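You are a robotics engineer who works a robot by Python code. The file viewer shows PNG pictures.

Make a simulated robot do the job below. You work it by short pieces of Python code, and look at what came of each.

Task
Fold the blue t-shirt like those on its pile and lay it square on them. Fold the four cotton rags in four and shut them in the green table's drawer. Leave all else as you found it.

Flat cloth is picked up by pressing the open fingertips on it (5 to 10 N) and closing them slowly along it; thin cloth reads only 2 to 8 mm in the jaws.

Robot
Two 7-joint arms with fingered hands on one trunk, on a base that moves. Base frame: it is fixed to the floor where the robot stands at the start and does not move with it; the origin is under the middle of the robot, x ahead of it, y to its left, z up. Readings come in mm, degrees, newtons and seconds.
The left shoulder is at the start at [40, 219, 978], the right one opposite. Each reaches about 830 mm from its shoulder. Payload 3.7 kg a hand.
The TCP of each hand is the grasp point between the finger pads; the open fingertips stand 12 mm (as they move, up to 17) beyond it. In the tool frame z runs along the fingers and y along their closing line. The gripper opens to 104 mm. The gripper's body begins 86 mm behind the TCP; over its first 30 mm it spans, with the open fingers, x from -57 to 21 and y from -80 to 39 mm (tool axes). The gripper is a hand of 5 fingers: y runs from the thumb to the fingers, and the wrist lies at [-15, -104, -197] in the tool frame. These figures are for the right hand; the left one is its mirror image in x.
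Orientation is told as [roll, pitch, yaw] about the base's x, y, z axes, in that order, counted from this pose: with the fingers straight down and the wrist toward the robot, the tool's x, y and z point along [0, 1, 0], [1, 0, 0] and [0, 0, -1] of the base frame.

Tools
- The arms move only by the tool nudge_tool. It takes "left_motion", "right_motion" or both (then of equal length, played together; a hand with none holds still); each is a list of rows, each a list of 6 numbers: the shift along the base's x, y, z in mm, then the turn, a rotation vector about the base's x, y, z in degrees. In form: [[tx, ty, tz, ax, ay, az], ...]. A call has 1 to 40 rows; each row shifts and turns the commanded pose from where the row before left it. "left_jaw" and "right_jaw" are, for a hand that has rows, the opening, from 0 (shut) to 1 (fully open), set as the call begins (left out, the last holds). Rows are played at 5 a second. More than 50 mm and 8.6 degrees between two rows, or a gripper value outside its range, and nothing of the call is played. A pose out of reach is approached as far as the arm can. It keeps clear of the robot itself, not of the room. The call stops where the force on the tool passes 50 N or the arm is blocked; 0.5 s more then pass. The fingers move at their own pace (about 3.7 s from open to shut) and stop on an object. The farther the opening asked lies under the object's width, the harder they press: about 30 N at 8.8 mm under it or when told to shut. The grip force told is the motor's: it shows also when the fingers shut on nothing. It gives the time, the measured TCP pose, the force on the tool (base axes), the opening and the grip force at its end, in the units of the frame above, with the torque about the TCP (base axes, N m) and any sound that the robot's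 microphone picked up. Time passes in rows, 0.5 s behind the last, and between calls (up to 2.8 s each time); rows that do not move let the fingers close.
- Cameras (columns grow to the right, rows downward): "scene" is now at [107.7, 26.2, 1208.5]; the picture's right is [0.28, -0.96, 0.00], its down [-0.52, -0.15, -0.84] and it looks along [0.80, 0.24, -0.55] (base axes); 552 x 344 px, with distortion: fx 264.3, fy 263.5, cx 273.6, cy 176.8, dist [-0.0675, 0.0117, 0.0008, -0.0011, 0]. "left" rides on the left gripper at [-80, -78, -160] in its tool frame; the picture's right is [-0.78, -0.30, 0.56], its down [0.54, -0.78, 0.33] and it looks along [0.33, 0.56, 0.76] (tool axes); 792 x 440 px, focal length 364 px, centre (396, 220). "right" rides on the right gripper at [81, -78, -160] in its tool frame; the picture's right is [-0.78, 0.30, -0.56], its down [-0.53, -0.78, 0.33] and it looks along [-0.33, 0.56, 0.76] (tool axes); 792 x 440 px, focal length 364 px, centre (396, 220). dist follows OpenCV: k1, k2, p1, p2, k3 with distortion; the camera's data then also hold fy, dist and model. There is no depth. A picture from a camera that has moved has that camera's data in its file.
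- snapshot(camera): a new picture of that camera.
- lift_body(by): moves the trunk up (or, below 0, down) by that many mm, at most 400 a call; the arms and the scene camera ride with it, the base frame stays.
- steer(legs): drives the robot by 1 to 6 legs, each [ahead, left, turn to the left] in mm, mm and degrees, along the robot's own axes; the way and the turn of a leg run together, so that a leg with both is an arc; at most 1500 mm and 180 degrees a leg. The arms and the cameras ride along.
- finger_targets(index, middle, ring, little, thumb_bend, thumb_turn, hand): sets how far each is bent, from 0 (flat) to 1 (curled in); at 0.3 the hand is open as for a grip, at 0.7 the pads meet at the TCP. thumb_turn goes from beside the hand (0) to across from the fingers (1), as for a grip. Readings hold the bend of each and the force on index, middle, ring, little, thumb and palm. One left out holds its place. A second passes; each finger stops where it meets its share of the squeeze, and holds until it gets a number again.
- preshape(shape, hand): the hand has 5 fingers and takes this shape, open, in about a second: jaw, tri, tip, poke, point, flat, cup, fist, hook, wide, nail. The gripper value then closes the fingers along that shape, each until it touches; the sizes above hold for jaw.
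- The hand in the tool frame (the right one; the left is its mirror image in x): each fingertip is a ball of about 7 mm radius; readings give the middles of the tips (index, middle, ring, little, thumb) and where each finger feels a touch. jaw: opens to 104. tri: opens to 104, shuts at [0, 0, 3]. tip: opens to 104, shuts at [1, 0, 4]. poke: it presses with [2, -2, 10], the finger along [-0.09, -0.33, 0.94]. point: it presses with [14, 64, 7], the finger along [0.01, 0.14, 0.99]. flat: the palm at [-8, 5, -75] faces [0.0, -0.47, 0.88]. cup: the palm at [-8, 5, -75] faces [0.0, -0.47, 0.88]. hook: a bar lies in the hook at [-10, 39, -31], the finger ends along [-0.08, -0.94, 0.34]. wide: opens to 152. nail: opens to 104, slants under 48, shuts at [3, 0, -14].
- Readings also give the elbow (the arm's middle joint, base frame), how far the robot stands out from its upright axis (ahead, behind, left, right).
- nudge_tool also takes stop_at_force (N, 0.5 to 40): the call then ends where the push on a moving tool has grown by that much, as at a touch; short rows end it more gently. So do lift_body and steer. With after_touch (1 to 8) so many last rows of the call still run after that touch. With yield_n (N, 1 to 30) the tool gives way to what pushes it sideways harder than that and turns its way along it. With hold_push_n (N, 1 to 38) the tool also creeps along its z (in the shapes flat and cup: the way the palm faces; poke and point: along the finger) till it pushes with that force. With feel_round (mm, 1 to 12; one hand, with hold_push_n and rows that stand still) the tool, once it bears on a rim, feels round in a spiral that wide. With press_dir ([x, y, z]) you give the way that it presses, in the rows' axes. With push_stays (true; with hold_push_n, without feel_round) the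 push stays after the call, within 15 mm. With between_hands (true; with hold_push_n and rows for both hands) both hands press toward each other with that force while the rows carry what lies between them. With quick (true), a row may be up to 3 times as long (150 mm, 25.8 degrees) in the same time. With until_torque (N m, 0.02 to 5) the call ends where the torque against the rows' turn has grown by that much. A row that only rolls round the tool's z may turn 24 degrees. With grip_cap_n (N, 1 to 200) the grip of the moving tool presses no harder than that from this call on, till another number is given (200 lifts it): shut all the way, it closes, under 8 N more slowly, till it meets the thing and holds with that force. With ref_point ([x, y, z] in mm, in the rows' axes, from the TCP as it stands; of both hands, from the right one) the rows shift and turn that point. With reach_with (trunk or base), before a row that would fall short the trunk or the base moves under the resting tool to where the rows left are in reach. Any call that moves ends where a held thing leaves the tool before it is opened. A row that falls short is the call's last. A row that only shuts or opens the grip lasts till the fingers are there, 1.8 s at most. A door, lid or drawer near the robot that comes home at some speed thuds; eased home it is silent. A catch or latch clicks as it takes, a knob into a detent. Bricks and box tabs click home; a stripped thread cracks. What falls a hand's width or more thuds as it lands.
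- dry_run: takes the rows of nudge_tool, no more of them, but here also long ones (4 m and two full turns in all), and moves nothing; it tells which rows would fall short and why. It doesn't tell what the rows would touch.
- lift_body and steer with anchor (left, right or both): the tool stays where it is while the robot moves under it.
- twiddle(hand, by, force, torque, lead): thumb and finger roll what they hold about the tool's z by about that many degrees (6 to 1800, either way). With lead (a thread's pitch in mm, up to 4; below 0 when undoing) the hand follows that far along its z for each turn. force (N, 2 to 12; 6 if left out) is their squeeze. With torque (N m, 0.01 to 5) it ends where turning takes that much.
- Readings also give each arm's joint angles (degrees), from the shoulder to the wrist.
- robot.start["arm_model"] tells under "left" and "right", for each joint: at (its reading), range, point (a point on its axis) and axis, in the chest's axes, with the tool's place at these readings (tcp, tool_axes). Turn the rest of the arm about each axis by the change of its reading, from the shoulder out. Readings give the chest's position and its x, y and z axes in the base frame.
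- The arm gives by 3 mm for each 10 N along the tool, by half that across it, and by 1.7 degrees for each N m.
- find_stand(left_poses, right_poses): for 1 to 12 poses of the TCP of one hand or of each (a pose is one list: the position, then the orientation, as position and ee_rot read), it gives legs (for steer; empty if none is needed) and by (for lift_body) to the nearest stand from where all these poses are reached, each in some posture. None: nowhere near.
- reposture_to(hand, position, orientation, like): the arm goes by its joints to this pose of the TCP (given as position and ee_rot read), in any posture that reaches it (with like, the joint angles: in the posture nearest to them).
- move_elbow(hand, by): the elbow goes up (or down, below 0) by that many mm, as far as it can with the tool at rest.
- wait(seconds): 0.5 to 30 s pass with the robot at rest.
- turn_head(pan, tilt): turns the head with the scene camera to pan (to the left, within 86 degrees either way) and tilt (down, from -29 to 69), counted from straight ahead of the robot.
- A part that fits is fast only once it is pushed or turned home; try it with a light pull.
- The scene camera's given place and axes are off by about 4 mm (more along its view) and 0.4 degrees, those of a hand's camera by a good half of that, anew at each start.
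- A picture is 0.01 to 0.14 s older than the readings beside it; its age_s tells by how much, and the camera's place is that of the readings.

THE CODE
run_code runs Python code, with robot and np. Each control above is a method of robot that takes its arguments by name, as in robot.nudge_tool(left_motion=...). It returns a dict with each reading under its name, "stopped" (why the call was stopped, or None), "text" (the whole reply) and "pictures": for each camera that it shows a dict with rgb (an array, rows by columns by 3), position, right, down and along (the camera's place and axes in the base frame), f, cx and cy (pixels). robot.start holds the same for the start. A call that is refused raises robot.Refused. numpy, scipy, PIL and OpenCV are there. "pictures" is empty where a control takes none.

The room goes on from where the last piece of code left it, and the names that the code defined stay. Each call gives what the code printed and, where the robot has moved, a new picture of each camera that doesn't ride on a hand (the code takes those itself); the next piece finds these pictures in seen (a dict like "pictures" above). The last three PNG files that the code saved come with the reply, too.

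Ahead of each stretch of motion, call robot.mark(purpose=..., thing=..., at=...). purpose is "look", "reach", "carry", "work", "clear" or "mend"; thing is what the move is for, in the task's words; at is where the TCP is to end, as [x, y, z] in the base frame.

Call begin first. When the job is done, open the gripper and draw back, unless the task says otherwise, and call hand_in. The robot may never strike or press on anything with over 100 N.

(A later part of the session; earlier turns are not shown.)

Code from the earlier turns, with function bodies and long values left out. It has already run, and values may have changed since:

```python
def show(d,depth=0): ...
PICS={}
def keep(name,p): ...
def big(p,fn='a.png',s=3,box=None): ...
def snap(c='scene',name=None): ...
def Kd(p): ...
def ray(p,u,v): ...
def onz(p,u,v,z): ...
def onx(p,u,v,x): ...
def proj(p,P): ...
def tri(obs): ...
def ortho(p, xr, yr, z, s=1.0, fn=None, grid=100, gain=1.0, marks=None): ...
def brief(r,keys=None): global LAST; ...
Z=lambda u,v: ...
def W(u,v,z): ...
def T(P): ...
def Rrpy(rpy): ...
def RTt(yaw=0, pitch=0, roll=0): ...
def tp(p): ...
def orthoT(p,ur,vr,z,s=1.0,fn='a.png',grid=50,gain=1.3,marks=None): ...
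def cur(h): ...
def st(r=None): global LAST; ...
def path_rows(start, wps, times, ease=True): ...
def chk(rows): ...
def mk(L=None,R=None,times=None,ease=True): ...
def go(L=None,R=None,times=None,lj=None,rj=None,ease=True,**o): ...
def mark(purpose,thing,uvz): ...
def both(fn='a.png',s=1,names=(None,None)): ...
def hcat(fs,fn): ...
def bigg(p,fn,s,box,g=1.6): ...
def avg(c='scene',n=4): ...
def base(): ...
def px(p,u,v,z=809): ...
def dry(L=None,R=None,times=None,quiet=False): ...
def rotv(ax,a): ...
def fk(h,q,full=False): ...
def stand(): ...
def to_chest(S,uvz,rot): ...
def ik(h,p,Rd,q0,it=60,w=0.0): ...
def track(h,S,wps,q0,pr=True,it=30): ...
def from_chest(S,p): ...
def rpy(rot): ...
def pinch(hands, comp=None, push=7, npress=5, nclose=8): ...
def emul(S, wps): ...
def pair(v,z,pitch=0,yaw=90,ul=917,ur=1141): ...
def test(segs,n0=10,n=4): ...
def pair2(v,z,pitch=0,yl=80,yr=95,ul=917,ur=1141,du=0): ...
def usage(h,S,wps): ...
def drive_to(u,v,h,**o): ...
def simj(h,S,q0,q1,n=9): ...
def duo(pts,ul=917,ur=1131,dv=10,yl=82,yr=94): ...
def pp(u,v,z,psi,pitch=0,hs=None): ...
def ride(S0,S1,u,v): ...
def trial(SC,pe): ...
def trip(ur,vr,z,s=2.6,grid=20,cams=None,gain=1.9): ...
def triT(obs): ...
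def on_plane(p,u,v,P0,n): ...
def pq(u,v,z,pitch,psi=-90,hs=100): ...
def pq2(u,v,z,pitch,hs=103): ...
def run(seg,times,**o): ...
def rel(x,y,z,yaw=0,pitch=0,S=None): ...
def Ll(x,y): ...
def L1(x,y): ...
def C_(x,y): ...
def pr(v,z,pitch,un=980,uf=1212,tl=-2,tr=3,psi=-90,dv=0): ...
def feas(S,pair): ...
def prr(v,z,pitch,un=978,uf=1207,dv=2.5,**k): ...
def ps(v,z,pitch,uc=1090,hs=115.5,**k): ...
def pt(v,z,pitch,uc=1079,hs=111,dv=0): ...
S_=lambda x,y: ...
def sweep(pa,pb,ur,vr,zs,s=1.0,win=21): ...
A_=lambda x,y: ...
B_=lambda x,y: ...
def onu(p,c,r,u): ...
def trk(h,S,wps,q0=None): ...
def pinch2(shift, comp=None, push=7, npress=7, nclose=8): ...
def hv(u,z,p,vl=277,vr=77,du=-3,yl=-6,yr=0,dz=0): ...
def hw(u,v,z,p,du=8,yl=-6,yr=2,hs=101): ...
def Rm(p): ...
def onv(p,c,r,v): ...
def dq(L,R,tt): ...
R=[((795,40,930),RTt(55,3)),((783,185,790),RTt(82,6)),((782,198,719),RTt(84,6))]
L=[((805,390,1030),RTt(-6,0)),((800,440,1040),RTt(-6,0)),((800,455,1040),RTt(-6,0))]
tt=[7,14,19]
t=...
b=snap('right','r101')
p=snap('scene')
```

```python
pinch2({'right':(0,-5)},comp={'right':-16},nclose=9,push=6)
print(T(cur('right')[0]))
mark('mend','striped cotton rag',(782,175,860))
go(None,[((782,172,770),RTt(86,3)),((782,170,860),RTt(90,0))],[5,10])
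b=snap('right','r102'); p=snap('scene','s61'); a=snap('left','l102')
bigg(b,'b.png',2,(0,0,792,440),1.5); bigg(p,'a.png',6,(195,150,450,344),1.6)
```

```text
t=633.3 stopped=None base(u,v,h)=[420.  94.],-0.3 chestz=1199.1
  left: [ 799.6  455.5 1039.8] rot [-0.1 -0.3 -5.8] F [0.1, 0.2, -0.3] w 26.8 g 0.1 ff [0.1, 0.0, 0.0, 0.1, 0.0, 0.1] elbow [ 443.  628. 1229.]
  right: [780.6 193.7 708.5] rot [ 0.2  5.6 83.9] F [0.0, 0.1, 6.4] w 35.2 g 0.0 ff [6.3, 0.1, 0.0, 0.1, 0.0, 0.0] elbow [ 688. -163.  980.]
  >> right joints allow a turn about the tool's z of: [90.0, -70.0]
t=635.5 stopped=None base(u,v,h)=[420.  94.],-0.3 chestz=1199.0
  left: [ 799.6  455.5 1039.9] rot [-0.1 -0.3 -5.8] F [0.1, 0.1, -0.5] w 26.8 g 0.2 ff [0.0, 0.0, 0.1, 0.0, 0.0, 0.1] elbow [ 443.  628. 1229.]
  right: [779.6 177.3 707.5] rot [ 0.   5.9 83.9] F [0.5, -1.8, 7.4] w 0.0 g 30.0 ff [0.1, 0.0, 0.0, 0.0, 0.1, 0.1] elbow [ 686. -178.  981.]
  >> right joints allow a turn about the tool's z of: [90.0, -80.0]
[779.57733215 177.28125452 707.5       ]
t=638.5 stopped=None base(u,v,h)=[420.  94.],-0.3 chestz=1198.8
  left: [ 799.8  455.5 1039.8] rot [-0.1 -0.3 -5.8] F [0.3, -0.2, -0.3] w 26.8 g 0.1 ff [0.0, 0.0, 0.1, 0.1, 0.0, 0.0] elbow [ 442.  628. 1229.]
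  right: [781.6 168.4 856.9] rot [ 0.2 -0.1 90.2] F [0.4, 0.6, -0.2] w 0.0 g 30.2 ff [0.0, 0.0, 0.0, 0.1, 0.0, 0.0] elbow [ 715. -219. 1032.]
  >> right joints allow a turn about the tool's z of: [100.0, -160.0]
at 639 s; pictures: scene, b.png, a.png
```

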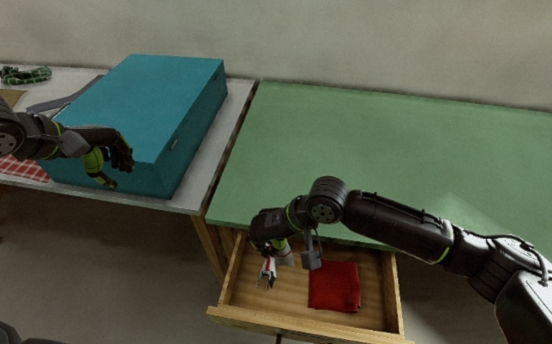

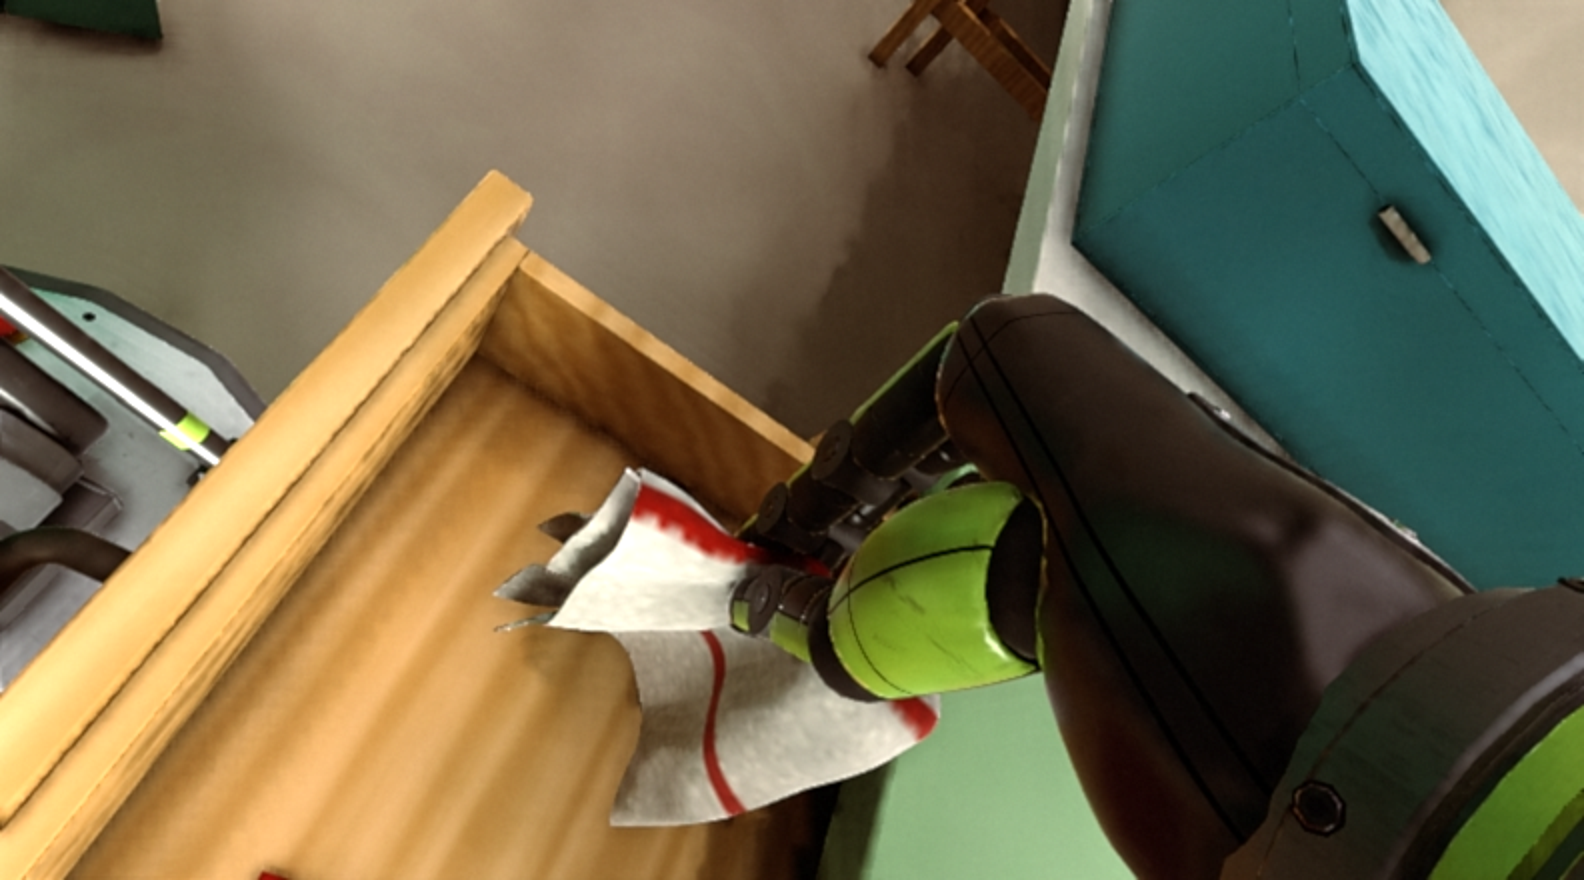

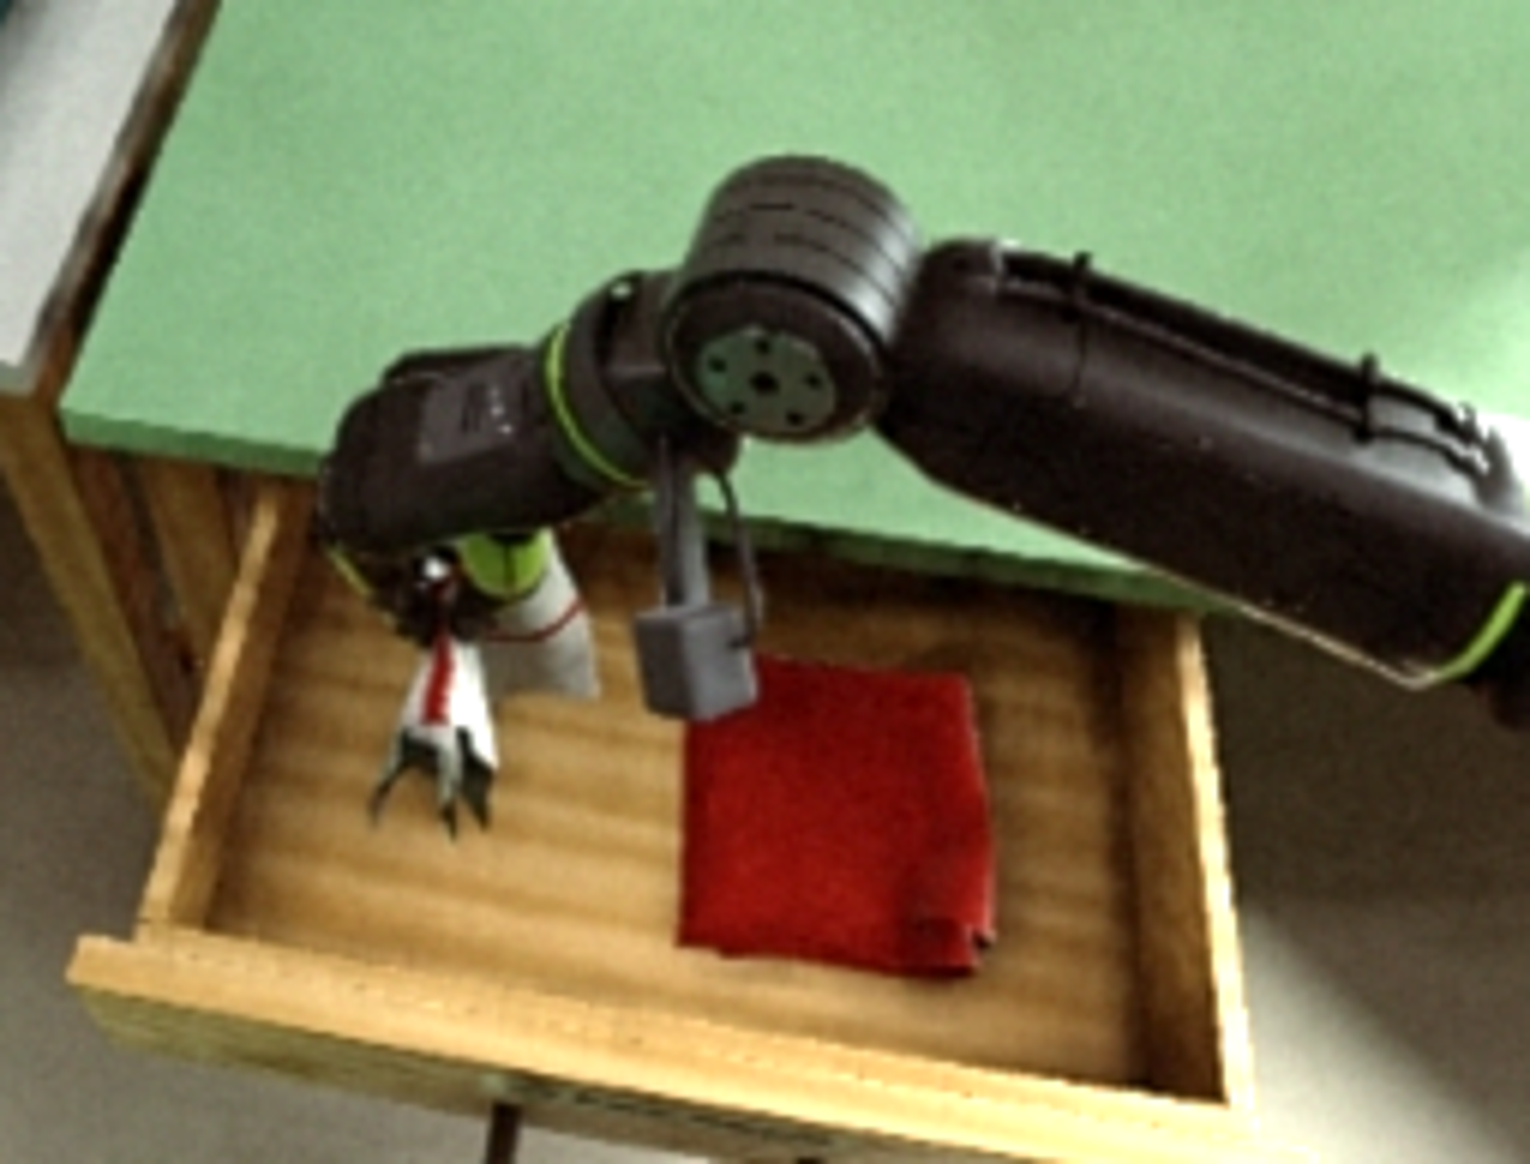

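```python
R=[((782,215,905),RTt(90,0)),((782,310,912),RTt(90,0)),((782,352,875),RTt(90,-3)),((782,320,828),RTt(90,-8)),((782,262,803),RTt(90,-13)),((782,215,775),RTt(90,-17)),((782,190,757),RTt(90,-18))]
tt=[3,7,11,15,20,25,28]
t=dq(None,R+[((782,125,708),RTt(90,-18))],tt+[35]); print(t); assert 'every row is in reach' in t
mark('mend','striped cotton rag',(782,125,708))
go(None,R,tt)
b=snap('right','r103'); p=snap('scene','s62'); a=snap('left','l103')
bigg(b,'b.png',2,(0,0,792,440),1.5); bigg(p,'a.png',6,(175,150,430,344),1.6)
```

```text
every row is in reach
t=646.0 stopped=None base(u,v,h)=[420.  94.],-0.3 chestz=1198.6
  left: [ 799.8  455.3 1039.8] rot [-0.1 -0.3 -5.8] F [0.3, -0.1, -0.2] w 26.8 g 0.1 ff [0.1, 0.0, 0.0, 0.0, 0.0, 0.1] elbow [ 442.  628. 1229.]
  right: [782.1 188.7 756.7] rot [ -0.  -17.7  89.8] F [-0.3, 0.9, -0.1] w 0.0 g 29.2 ff [0.0, 0.0, 0.0, 0.0, 0.0, 0.1] elbow [ 683. -230.  997.]
  >> right joints allow a turn about the tool's z of: [0.0, -160.0]
at 646 s; pictures: scene, b.png, a.png
```

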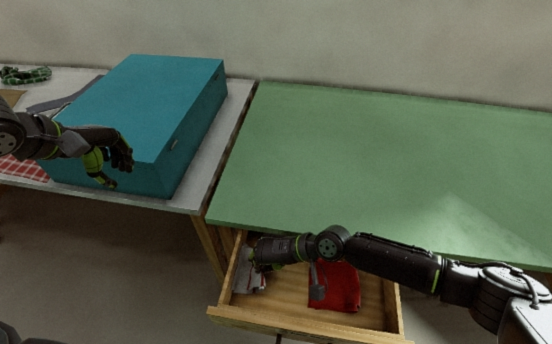

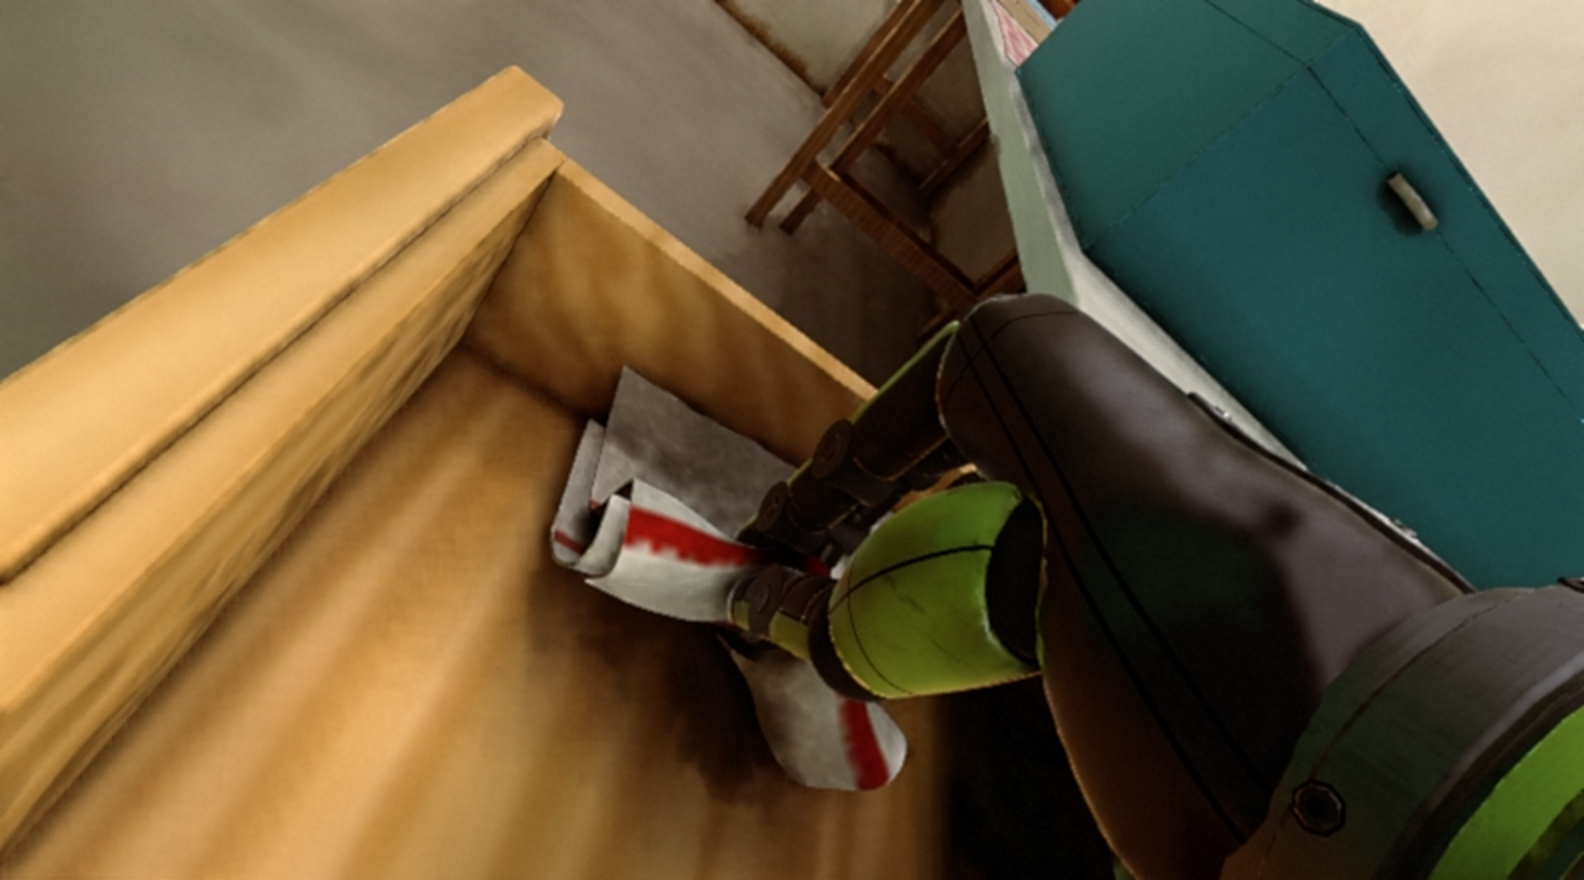

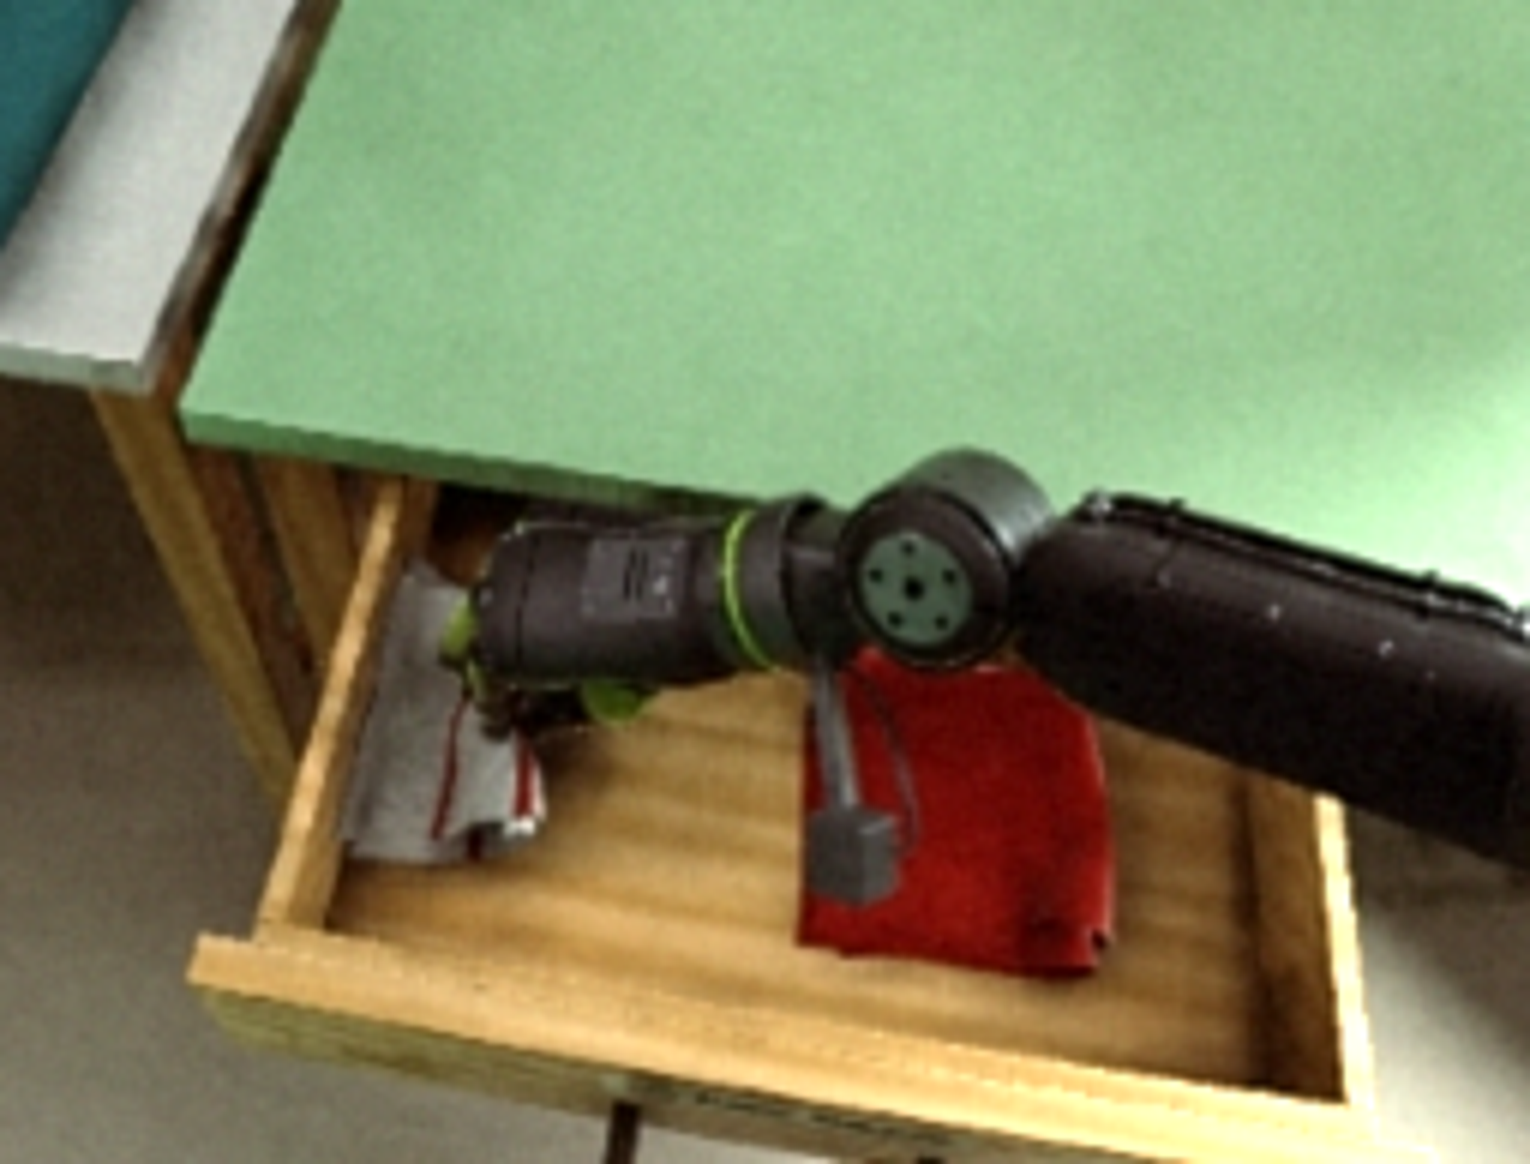

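```python
R=[((782,150,738),RTt(90,-18)),((782,118,718),RTt(90,-18)),((782,104,711),RTt(90,-17))]
t=dq(None,R,[4,8,11]); print(t); assert 'every row is in reach' in t
go(None,R,[4,8,11])
b=snap('right','r104')
R=[((782,103,712),RTt(90,-15)),((782,100,718),RTt(90,-12)),((782,92,775),RTt(90,-5)),((792,10,905),RTt(60,0)),((810,-150,1020),RTt(10,0))]
L=[((800,455,1040),RTt(-6,0)),((800,453,1040),RTt(-6,0)),((801,440,1038),RTt(-6,0)),((805,395,1030),RTt(-6,0)),((810,345,1020),RTt(-6,0))]
t=dq(L,R,[2,4,8,14,22]); print(t); assert 'every row is in reach' in t
mark('clear','striped cotton rag',(810,-150,1020))
go(L[:3],R[:3],[2,4,8],rj=0.25)
b2=snap('right','r105'); p=avg('scene',2)
bigg(b2,'b.png',2,(0,0,792,440),1.5); orthoT(p,(660,900),(-160,270),700,3,'a.png',grid=20,gain=1.6)
```

```text
every row is in reach
t=648.5 stopped=None base(u,v,h)=[420.  94.],-0.2 chestz=1198.7
  left: [ 799.6  455.6 1039.9] rot [-0.1 -0.3 -5.8] F [-0.1, -0.1, -0.2] w 26.8 g 0.0 ff [0.0, 0.1, 0.0, 0.2, 0.0, 0.1] elbow [ 442.  628. 1229.]
  right: [781.4 105.2 712. ] rot [  0.  -17.3  90. ] F [-0.2, 1.6, 2.7] w 0.0 g 29.5 ff [0.0, 0.0, 0.1, 0.1, 0.1, 0.0] elbow [ 642. -276.  985.]
  >> right joints allow a turn about the tool's z of: [10.0, -160.0]
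every row is in reach
t=650.6 stopped=None base(u,v,h)=[420.  94.],-0.3 chestz=1199.6
  left: [ 801.1  439.3 1037.7] rot [-0.2 -0.2 -5.8] F [0.3, -0.1, -0.1] w 26.8 g 0.1 ff [0.1, 0.1, 0.0, 0.0, 0.0, 0.0] elbow [ 454.  629. 1222.]
  right: [782.   91.3 773.6] rot [-0.1 -4.9 90.1] F [0.3, 0.6, -0.2] w 28.0 g 0.0 ff [0.0, 0.1, 0.1, 0.0, 0.0, 0.0] elbow [ 684. -290. 1043.]
  >> left joints allow a turn about the tool's z of: [210.0, -60.0]
  >> right joints allow a turn about the tool's z of: [140.0, -170.0]
at 651 s; pictures: scene, b.png, a.png
```

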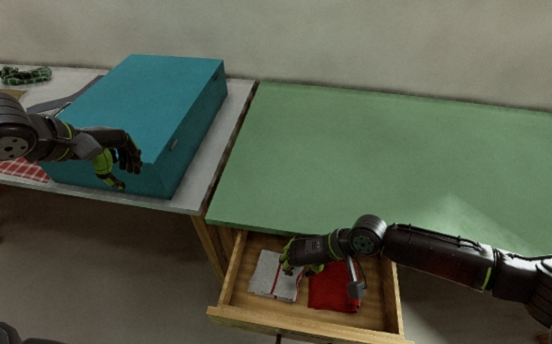

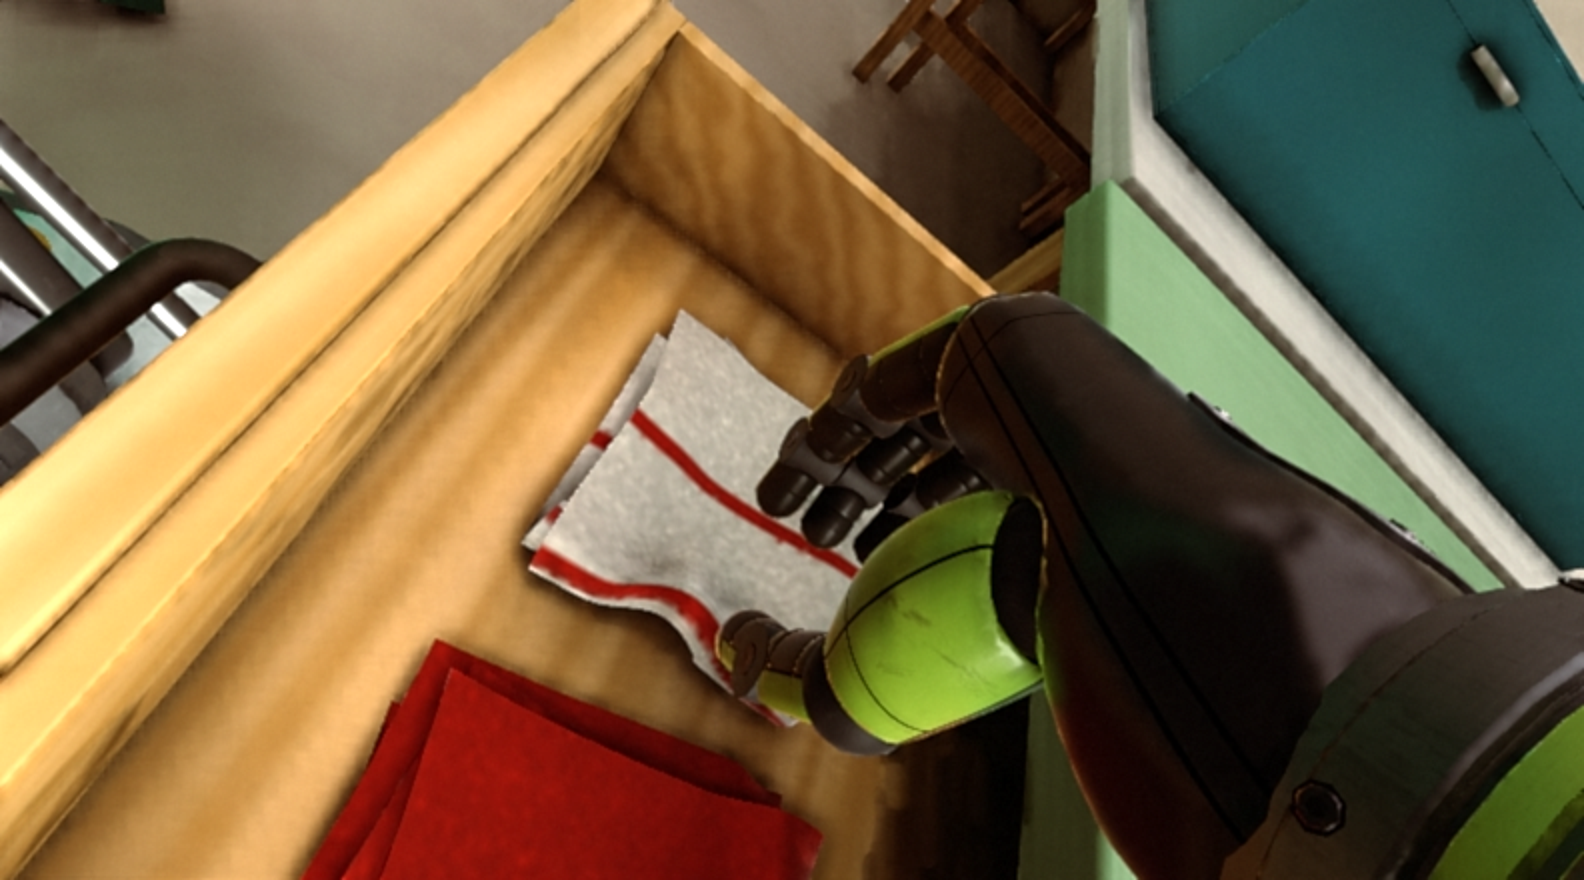

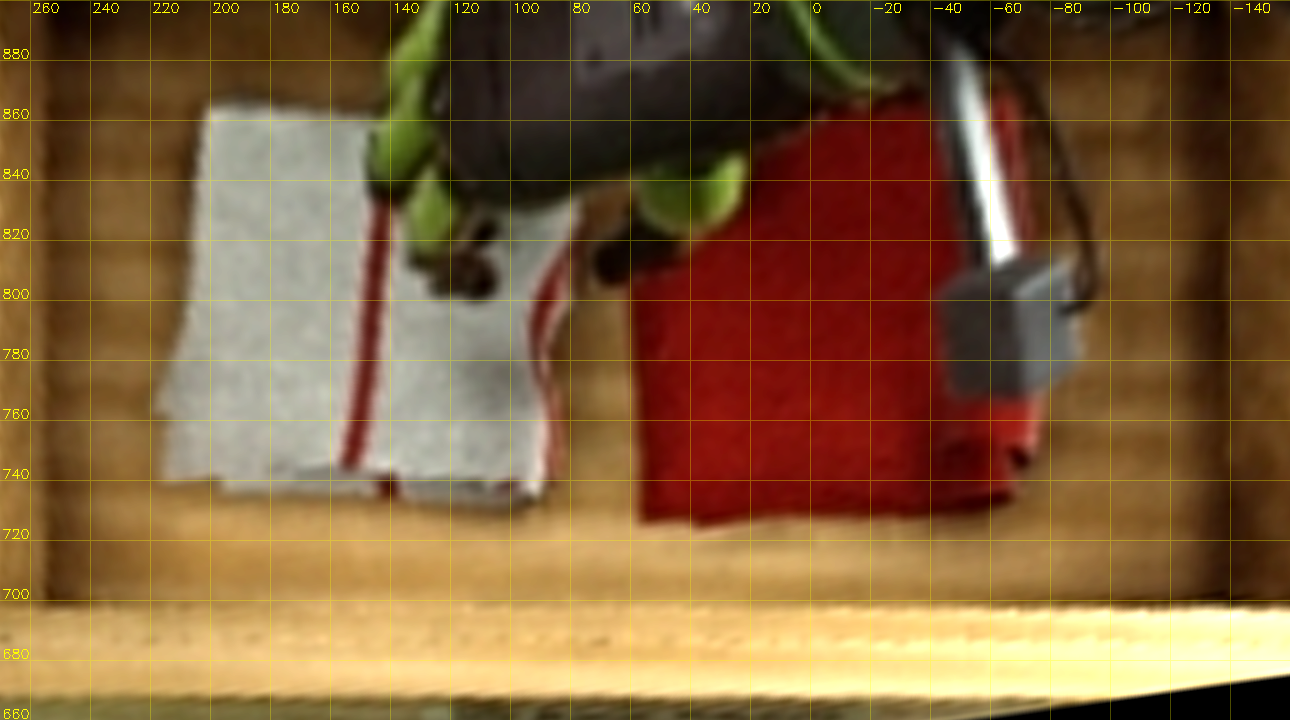

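```python
R=[((790,10,915),RTt(58,0)),((800,-160,1065),RTt(6,3))]
L=[((803,395,1050),RTt(-6,1)),((800,345,1065),RTt(-6,3))]
t=dq(L,R,[7,15]); print(t); assert 'every row is in reach' in t
mark('clear','striped cotton rag',(800,-160,1065))
go(L,R,[7,15],lj=0.45,rj=0.45)
p=avg('scene',4); PICS['s63']=p; both('c.png',1,('l106','r106'))
orthoT(p,(660,900),(-160,270),700,3,'a.png',grid=20,gain=1.6)
orthoT(PICS['s36'],(900,1750),(-2650,-1150),810,1.0,'b.png',grid=100,gain=1.3)
```

```text
every row is in reach
t=654.6 stopped=None base(u,v,h)=[420.  94.],-0.3 chestz=1199.0
  left: [ 800.7  344.5 1065.3] rot [ 0.2  3.3 -6.2] F [0.4, 0.3, -0.6] w 46.0 g 0.0 ff [0.0, 0.0, 0.1, 0.0, 0.1, 0.0] elbow [ 575.  609. 1165.]
  right: [ 800.9 -160.1 1065.9] rot [0.  2.9 5.8] F [0.5, 0.5, 0.2] w 46.4 g 0.0 ff [0.0, 0.0, 0.0, 0.0, 0.0, 0.0] elbow [ 561. -426. 1190.]
  >> left joints allow a turn about the tool's z of: [220.0, -130.0]
  >> right joints allow a turn about the tool's z of: [130.0, -220.0]
at 655 s; pictures: scene, c.png, a.png, b.png
```

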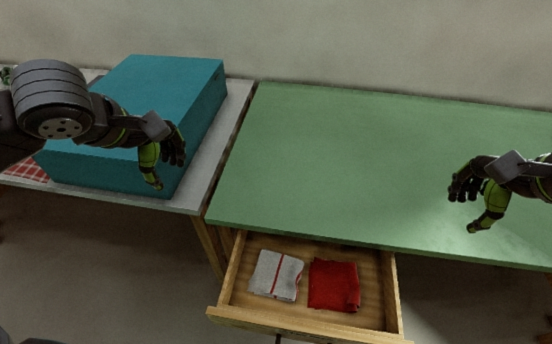

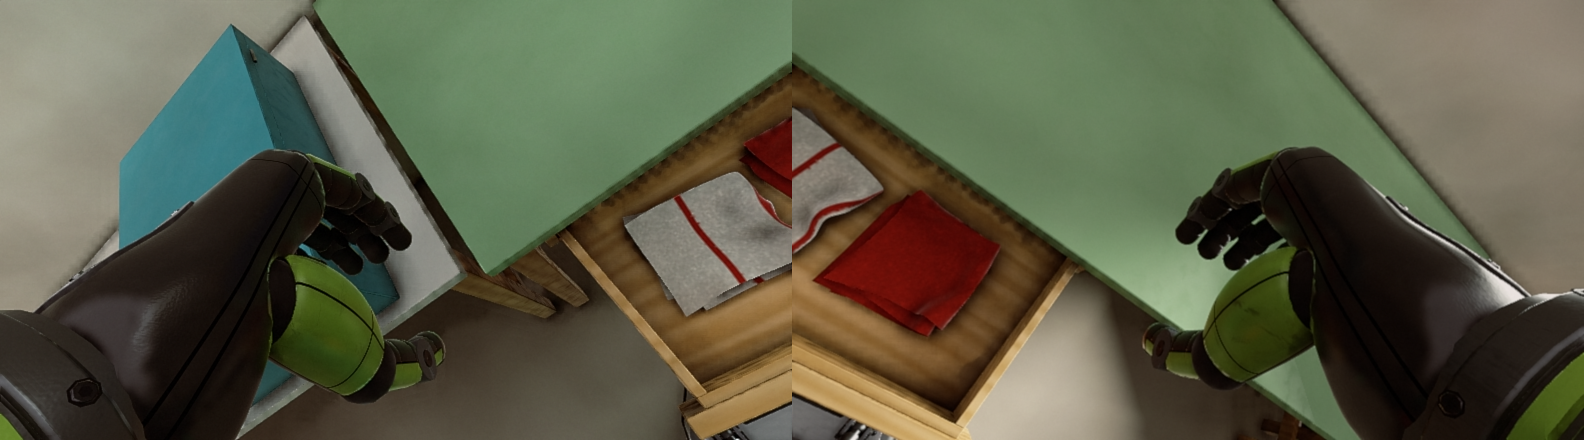

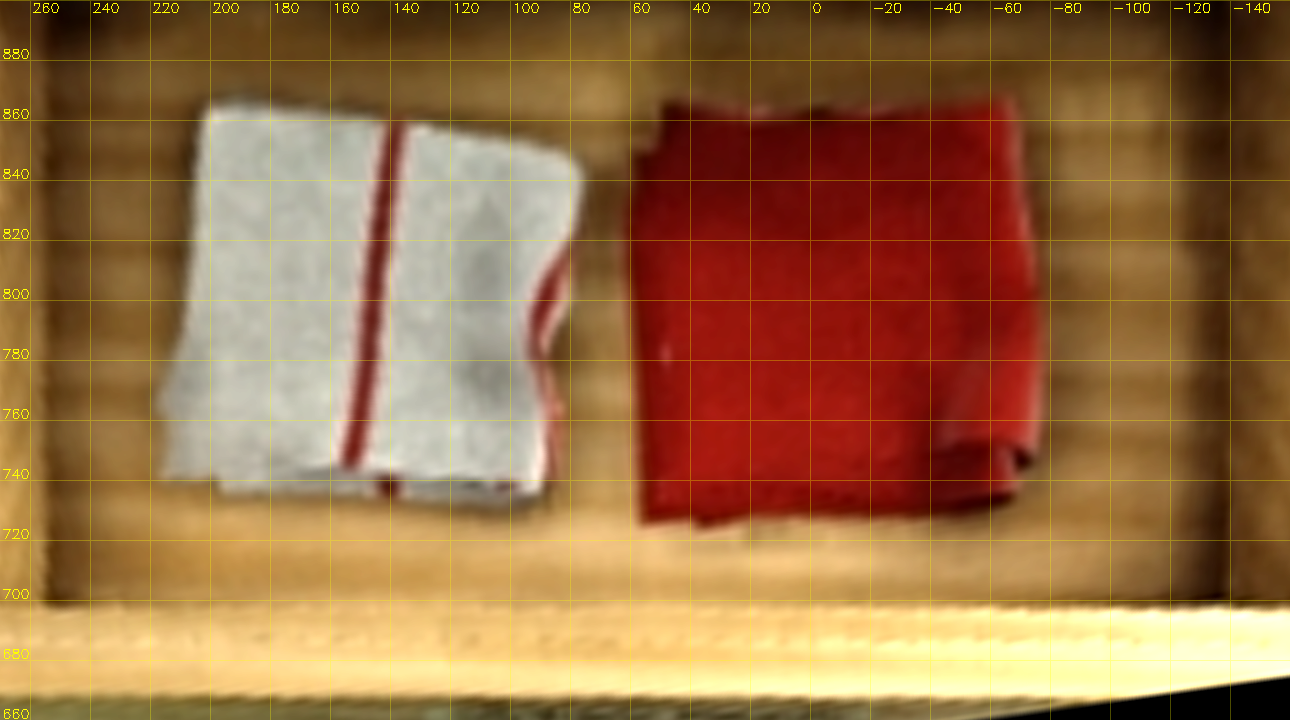

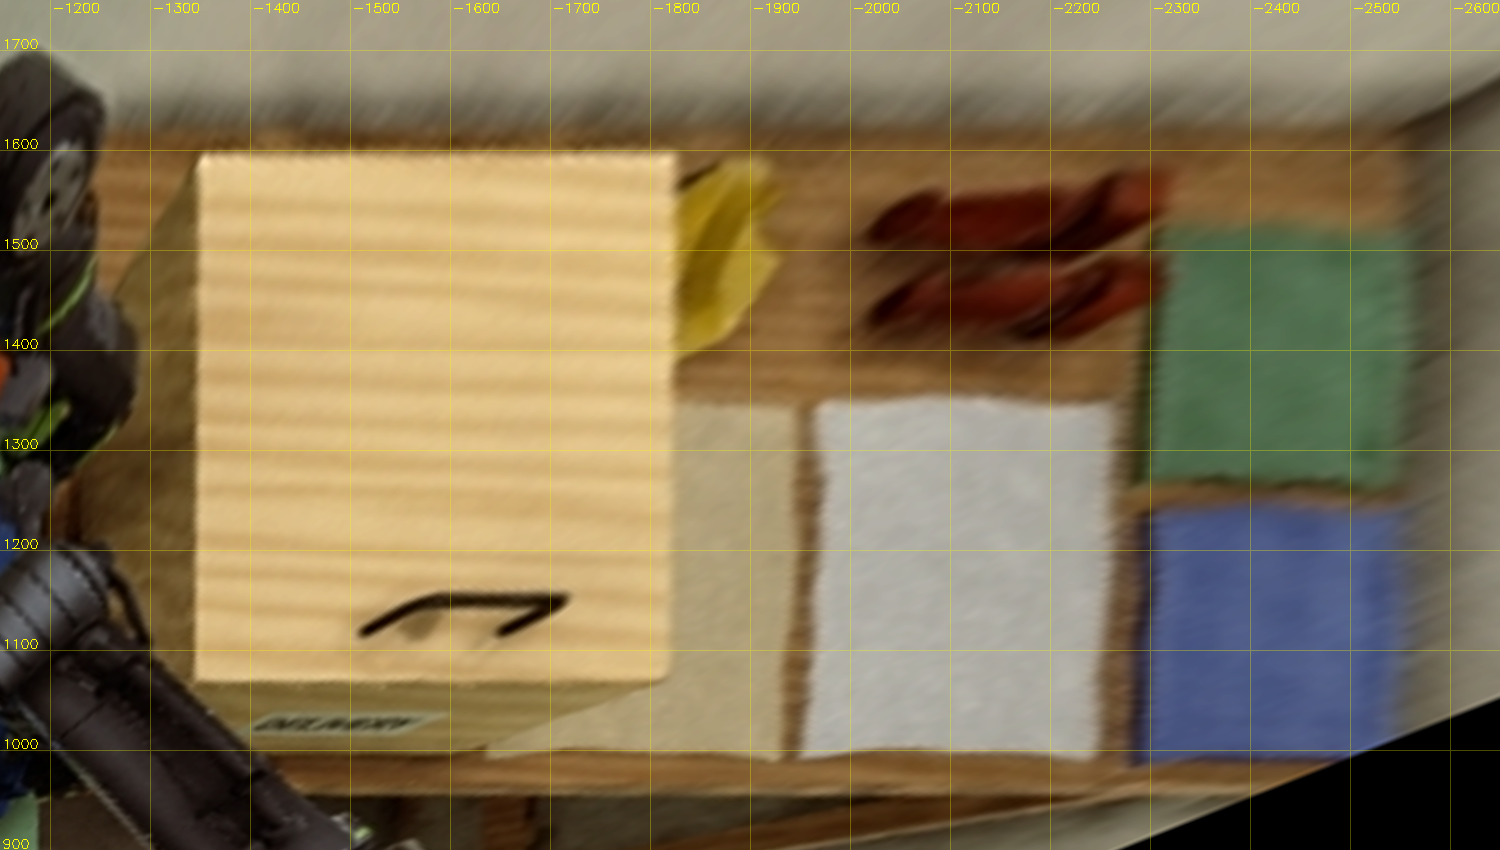

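```python
mark('reach','cotton rags on the brown table',(1020,-2170,1065))
r=robot.turn_head(pan=-14,tilt=46); st(r)
r=robot.steer(legs=[[8,-600,0],[212,-1410,0.3]]); st(r)
p=avg('scene',5); PICS['s64']=p
bigg(p,'a.png',3,(0,0,552,344),1.3)
both('b.png',1,('l107','r107'))
orthoT(p,(900,1700),(-2650,-1500),810,1.35,'c.png',grid=50,gain=1.3)
```

```text
t=655.9 stopped=None base(u,v,h)=[420.  94.],-0.3 chestz=1199.0
  left: [ 799.9  344.7 1065.6] rot [ 0.2  3.3 -6.2] F [0.0, -0.3, -0.3] w 46.0 g 0.0 ff [0.0, 0.1, 0.0, 0.0, 0.1, 0.1] elbow [ 574.  609. 1165.]
  right: [ 801. -160. 1066.] rot [-0.1  2.9  5.8] F [0.8, 0.6, 0.0] w 46.4 g 0.1 ff [0.0, 0.1, 0.0, 0.0, 0.1, 0.1] elbow [ 562. -426. 1190.]
t=666.9 stopped=None base(u,v,h)=[  644. -1870.],1.6 chestz=1198.9
  left: [ 1016.4 -1606.9  1065.5] rot [ 0.2  3.3 -4.4] F [0.5, 0.3, 0.0] w 46.0 g 0.0 ff [0.0, 0.1, 0.0, 0.1, 0.0, 0.0] elbow [  782. -1350.  1165.]
  right: [ 1032.9 -2111.8  1065.2] rot [0.  2.9 7.6] F [0.6, 0.3, 0.2] w 46.4 g 0.0 ff [0.0, 0.0, 0.0, 0.1, 0.1, 0.0] elbow [  802. -2385.  1190.]
at 667 s; pictures: scene, a.png, b.png, c.png
```

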